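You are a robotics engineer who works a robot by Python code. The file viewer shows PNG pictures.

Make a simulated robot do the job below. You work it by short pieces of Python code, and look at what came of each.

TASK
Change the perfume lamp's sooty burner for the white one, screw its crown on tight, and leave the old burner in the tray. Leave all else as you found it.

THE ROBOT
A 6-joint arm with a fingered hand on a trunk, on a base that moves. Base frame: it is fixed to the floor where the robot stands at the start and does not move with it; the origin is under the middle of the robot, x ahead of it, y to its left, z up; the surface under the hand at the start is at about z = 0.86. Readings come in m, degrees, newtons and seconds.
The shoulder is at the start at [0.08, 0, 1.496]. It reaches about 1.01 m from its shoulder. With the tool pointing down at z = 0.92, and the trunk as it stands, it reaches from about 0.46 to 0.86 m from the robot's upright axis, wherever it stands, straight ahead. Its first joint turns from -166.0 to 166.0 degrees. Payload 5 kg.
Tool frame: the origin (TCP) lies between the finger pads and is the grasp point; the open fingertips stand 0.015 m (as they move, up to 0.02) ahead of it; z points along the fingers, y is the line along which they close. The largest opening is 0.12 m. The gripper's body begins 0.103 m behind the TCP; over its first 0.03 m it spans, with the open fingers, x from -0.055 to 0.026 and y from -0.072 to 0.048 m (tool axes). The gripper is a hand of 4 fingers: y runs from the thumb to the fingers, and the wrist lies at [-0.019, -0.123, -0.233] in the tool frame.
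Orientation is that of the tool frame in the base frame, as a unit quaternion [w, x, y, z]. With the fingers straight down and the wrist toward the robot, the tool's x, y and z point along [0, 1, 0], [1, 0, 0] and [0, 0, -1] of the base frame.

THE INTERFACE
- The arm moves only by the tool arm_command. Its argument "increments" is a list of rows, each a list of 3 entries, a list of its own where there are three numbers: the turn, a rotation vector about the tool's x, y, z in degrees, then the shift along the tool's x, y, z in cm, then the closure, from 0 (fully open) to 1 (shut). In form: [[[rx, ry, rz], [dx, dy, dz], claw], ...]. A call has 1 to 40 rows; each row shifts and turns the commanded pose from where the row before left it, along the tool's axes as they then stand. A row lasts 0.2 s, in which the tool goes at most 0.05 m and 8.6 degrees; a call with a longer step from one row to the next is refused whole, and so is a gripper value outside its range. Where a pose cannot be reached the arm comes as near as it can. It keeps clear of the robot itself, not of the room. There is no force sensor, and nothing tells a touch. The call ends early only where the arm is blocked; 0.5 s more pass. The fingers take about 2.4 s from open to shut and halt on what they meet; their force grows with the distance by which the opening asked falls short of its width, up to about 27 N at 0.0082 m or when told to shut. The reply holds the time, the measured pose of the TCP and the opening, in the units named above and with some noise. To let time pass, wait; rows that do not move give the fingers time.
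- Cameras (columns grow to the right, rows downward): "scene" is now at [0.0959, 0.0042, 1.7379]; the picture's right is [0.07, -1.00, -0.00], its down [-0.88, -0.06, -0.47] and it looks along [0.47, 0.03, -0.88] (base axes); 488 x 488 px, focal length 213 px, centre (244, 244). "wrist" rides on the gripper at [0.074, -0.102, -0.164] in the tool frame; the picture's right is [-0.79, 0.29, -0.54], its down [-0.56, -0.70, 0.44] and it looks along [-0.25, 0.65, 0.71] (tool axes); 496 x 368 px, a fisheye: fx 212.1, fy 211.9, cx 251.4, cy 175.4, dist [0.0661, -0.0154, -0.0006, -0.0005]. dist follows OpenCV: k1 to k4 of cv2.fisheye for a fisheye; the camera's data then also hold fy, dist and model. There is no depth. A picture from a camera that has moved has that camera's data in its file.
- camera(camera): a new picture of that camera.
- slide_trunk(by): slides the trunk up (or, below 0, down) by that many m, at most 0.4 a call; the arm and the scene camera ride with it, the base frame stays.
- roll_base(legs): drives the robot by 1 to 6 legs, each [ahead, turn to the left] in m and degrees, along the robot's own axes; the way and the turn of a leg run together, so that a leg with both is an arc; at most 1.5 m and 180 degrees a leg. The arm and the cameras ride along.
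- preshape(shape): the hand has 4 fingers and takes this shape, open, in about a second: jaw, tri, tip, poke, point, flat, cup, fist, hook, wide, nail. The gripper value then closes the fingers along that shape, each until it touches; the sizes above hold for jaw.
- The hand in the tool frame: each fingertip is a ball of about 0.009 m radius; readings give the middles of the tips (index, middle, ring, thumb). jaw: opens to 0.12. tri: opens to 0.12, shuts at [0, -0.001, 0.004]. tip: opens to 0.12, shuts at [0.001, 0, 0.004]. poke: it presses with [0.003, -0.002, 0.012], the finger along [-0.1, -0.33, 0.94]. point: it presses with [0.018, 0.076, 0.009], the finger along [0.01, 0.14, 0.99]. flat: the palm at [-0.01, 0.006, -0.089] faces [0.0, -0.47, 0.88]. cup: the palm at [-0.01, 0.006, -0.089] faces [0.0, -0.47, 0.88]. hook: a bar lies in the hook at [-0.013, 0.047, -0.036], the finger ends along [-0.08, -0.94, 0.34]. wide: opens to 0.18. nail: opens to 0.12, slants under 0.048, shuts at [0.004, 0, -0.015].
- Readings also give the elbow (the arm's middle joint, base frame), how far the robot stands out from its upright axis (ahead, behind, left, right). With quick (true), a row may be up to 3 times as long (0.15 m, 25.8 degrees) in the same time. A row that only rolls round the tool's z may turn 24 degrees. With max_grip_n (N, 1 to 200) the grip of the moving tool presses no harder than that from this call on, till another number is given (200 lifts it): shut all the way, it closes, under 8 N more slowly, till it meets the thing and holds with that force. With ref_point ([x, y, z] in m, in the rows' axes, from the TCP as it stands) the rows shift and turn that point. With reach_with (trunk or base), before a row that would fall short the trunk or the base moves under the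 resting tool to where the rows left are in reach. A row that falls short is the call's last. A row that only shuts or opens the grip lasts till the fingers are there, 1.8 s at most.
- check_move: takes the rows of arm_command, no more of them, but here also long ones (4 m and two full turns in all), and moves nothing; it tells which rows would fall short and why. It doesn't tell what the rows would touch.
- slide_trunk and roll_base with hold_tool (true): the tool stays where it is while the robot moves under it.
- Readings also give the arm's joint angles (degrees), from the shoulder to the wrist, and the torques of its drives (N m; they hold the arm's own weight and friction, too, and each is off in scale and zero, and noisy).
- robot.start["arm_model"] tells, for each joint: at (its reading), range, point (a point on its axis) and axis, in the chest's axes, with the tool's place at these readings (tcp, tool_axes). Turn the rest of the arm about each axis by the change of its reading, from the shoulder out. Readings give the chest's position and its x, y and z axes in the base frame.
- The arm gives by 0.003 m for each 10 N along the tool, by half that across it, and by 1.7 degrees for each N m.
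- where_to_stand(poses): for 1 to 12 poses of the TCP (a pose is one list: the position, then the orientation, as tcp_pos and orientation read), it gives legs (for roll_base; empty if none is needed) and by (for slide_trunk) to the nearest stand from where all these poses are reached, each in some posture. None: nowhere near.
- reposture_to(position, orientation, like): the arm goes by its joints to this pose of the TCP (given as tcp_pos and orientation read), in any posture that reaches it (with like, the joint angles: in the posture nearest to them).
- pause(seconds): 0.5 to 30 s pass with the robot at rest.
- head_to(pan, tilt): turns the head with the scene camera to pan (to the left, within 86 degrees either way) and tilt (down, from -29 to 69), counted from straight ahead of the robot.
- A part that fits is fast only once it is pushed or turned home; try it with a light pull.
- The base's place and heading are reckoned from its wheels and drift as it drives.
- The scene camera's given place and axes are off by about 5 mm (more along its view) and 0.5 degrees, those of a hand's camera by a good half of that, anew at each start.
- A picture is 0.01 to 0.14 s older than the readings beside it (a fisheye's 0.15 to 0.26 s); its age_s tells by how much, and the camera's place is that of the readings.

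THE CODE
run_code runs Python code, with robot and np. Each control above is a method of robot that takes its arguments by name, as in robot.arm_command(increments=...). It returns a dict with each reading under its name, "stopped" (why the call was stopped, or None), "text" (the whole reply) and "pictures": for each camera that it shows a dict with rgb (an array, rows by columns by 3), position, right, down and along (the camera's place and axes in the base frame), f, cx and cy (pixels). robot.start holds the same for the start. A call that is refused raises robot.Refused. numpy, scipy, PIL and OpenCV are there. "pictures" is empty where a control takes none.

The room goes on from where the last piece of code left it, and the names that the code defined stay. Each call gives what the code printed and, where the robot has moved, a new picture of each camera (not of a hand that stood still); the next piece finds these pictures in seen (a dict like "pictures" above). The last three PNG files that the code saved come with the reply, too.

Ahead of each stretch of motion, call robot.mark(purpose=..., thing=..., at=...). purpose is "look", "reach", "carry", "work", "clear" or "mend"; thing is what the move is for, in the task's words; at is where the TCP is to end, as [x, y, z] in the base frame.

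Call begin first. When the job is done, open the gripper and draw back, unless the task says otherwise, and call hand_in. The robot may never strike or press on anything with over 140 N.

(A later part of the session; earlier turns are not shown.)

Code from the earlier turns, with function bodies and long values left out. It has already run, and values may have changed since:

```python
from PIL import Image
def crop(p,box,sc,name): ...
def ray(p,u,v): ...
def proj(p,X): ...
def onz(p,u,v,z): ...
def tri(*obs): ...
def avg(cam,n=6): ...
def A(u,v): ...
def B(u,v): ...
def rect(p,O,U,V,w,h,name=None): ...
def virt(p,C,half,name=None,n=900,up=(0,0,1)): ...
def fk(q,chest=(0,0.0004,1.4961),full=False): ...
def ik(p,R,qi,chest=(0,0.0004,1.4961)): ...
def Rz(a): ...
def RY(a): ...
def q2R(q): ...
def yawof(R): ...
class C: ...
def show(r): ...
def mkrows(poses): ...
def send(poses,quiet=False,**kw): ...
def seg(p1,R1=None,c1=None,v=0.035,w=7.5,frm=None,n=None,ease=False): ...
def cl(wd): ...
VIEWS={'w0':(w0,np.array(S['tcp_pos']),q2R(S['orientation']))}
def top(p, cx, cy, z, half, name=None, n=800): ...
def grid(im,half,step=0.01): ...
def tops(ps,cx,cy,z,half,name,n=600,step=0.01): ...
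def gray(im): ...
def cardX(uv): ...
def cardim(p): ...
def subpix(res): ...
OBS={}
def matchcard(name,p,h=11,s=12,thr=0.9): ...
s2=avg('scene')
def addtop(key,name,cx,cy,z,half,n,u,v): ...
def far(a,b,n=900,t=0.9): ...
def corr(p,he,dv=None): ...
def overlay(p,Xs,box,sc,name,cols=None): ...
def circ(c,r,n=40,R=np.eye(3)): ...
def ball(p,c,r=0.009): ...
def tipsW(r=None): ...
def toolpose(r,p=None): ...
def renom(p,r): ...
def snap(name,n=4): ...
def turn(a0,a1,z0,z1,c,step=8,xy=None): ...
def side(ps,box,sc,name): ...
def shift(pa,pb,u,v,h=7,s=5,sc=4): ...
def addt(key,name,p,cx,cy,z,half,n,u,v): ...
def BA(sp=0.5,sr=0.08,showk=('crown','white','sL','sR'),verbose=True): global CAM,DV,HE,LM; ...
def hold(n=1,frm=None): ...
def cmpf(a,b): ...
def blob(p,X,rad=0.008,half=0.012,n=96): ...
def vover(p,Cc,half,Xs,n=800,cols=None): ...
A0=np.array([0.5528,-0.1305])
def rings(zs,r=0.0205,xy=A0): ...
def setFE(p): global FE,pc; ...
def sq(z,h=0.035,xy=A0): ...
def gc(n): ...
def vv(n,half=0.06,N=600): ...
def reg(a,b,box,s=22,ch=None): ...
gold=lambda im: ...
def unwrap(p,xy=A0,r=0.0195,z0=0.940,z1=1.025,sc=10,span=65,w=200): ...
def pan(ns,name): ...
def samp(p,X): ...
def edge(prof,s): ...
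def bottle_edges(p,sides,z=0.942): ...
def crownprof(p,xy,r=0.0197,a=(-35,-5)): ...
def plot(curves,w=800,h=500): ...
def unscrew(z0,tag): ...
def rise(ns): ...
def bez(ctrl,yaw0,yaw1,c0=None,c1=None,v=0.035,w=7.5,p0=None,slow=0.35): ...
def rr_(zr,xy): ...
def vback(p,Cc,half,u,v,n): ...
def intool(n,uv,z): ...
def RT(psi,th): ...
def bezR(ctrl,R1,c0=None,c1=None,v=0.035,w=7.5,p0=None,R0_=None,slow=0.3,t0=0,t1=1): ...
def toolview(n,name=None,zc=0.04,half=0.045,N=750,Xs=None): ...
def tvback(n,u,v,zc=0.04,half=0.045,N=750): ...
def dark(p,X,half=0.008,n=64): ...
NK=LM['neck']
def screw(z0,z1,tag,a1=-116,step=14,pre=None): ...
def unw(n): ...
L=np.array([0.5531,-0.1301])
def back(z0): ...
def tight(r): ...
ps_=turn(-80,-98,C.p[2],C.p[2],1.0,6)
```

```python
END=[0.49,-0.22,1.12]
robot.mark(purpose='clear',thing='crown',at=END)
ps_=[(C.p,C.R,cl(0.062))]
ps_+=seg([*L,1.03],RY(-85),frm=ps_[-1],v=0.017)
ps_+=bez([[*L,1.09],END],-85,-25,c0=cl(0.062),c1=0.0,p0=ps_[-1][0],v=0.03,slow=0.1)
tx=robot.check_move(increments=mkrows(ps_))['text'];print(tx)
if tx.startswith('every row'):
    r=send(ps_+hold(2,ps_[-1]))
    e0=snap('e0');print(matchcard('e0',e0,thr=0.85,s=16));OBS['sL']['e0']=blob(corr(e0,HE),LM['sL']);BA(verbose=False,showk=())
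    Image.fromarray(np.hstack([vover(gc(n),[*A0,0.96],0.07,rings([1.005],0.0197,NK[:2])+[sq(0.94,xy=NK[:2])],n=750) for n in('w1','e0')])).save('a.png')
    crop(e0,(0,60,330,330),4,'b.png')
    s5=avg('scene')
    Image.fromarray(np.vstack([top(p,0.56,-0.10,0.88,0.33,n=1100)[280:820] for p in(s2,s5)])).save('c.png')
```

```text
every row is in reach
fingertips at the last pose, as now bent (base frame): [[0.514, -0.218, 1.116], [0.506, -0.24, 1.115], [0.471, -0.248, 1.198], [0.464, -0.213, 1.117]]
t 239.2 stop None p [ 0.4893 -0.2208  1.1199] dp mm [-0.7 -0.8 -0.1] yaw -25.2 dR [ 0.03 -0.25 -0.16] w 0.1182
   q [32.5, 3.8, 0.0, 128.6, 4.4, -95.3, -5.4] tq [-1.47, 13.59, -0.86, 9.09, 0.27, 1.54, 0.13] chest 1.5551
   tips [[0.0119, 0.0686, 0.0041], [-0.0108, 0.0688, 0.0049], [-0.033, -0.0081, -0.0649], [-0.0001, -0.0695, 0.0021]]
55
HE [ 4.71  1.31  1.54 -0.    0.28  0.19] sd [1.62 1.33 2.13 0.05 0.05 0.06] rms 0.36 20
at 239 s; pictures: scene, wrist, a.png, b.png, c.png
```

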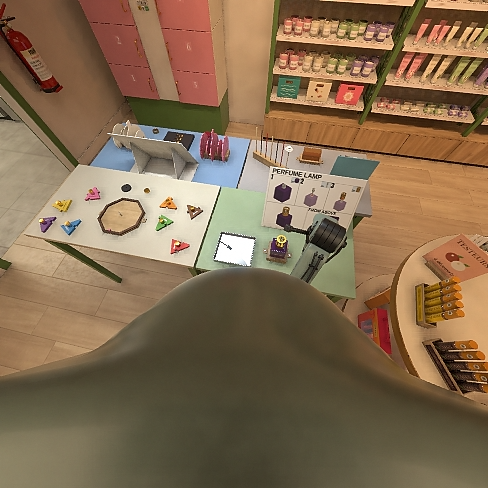

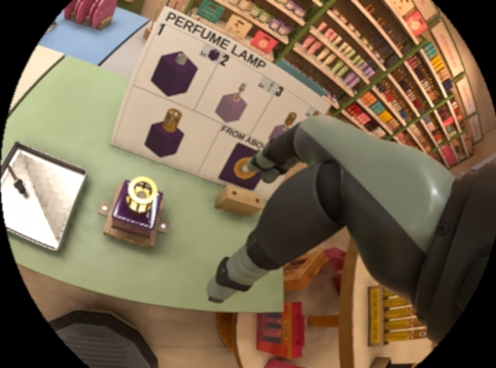

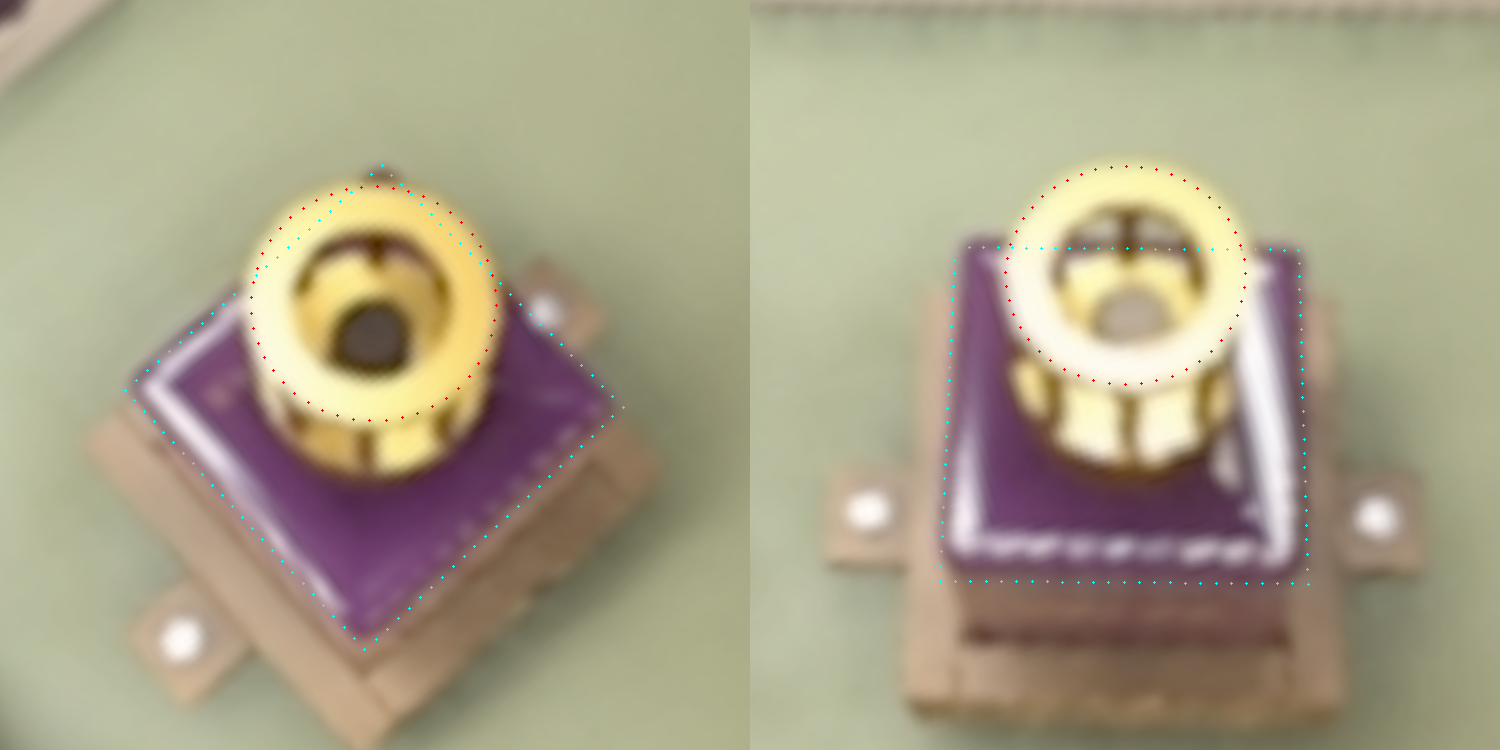

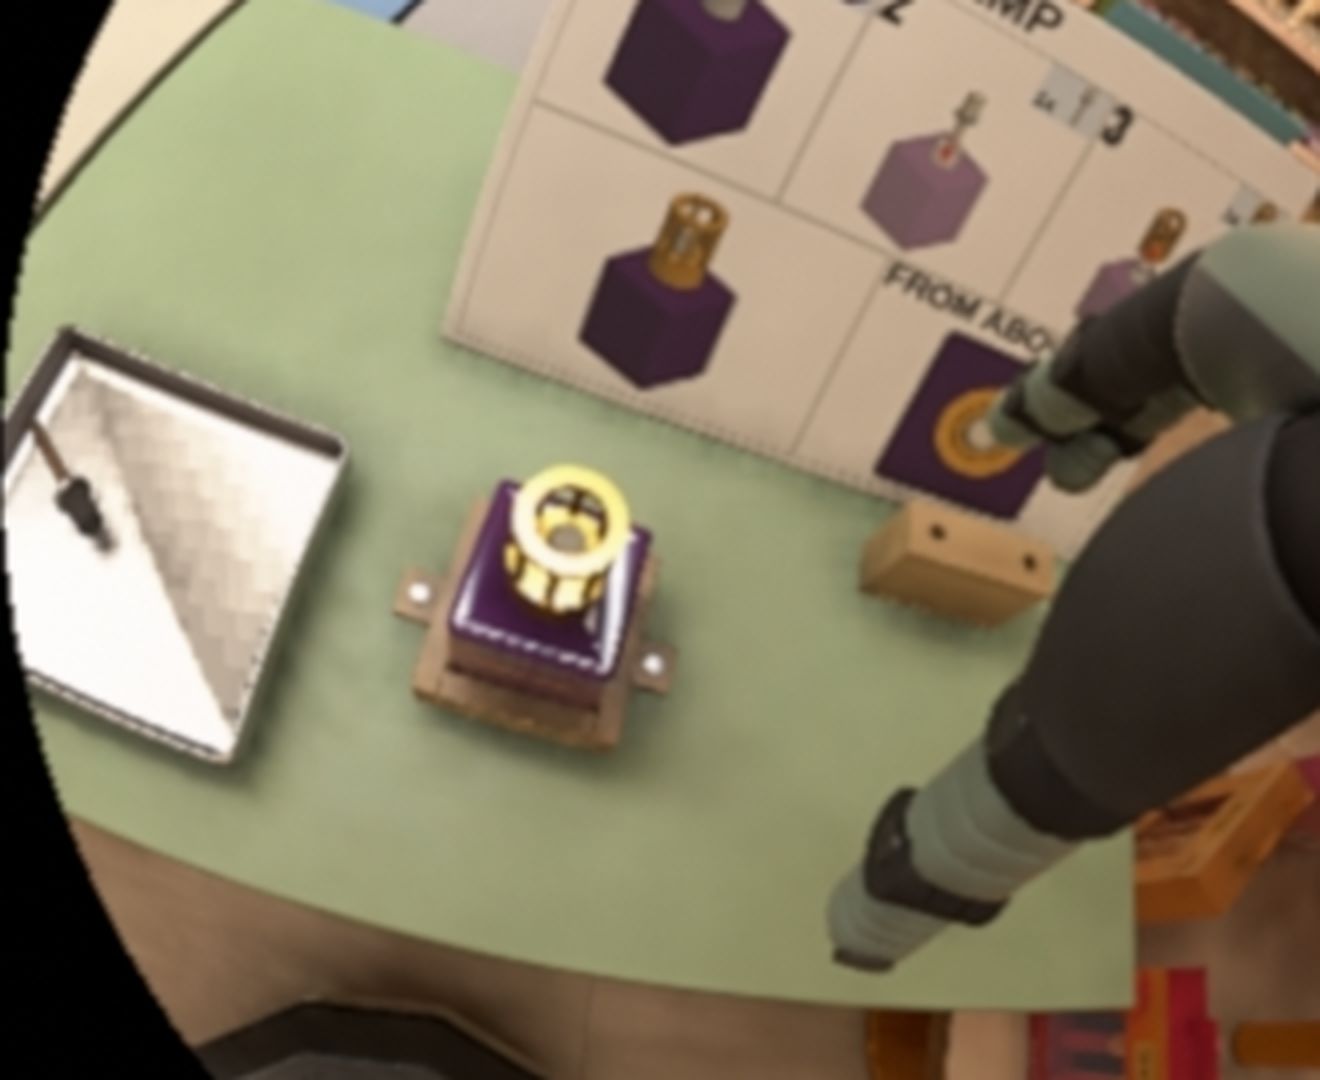

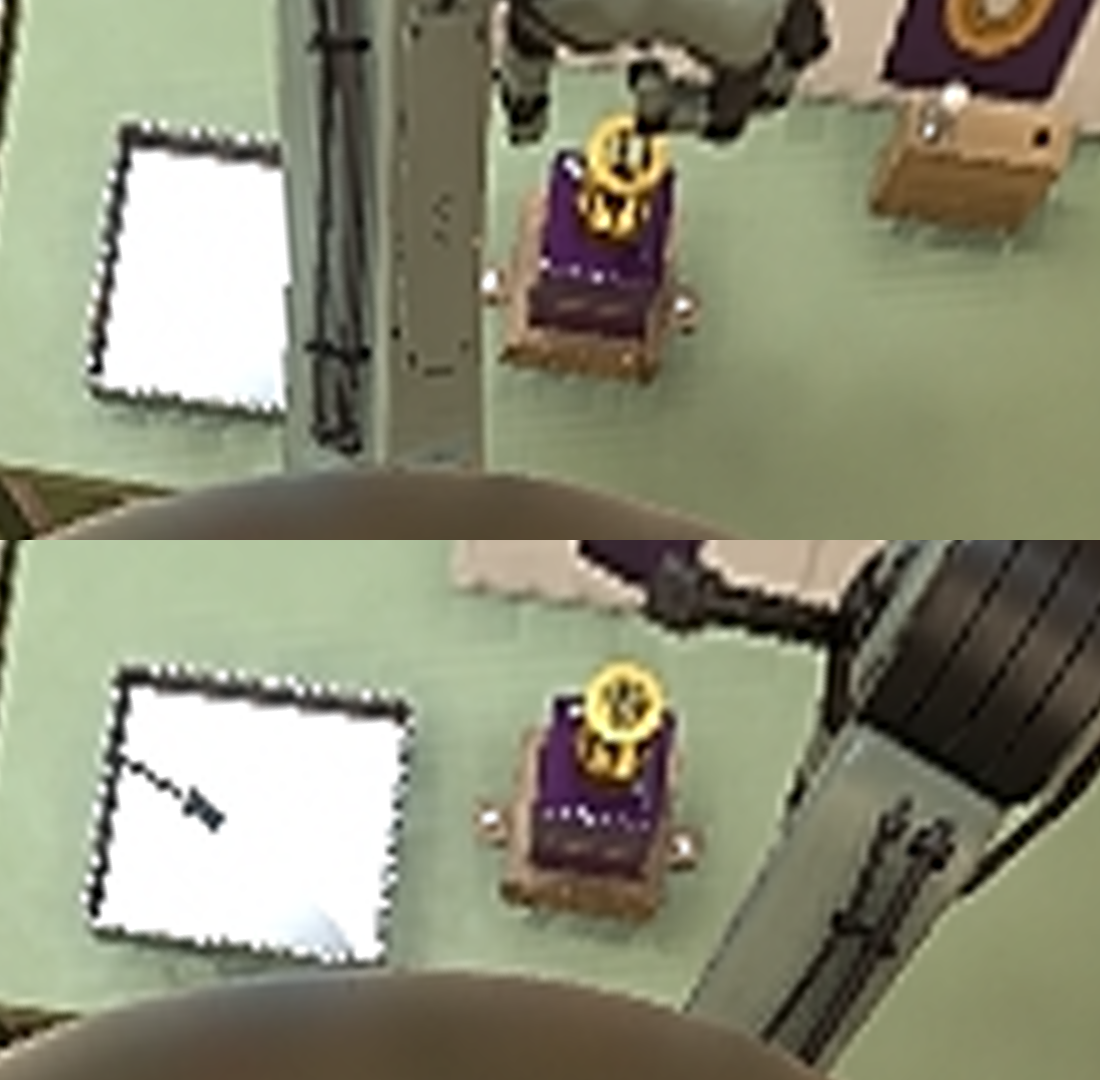

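```python
Image.fromarray(np.hstack([virt(gc(n),[0.59,0.125,0.87],0.06,n=520)[0] for n in('v0','x2','e0')])).save('a.png')
tops([gc('w0'),gc('e0')],0.615,-0.345,0.928,0.06,'b.png',n=600,step=0.01)
```

```text
at 239 s; pictures: a.png, b.png
```

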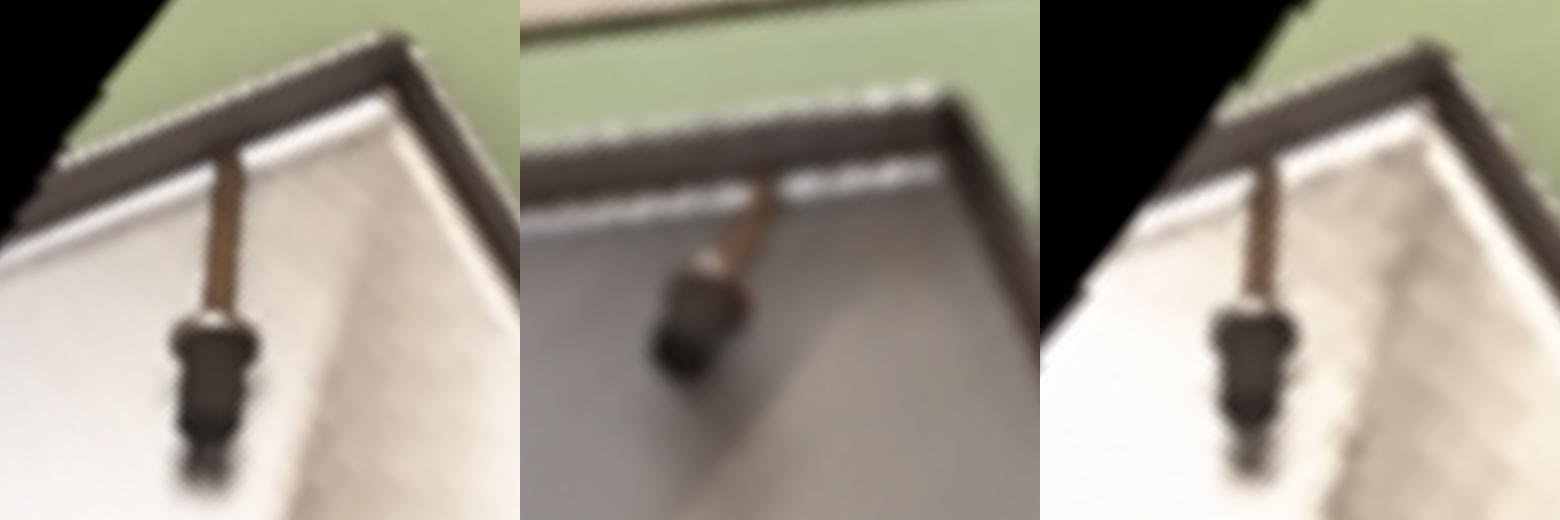

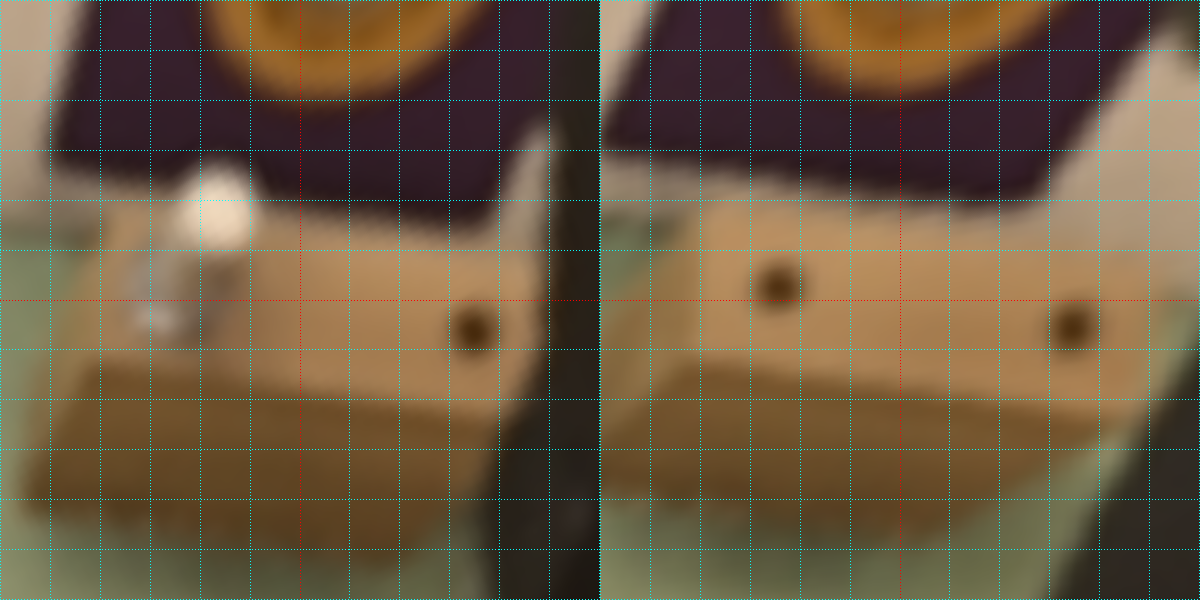

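Request:
hand_in()

```text
Handed in.
```

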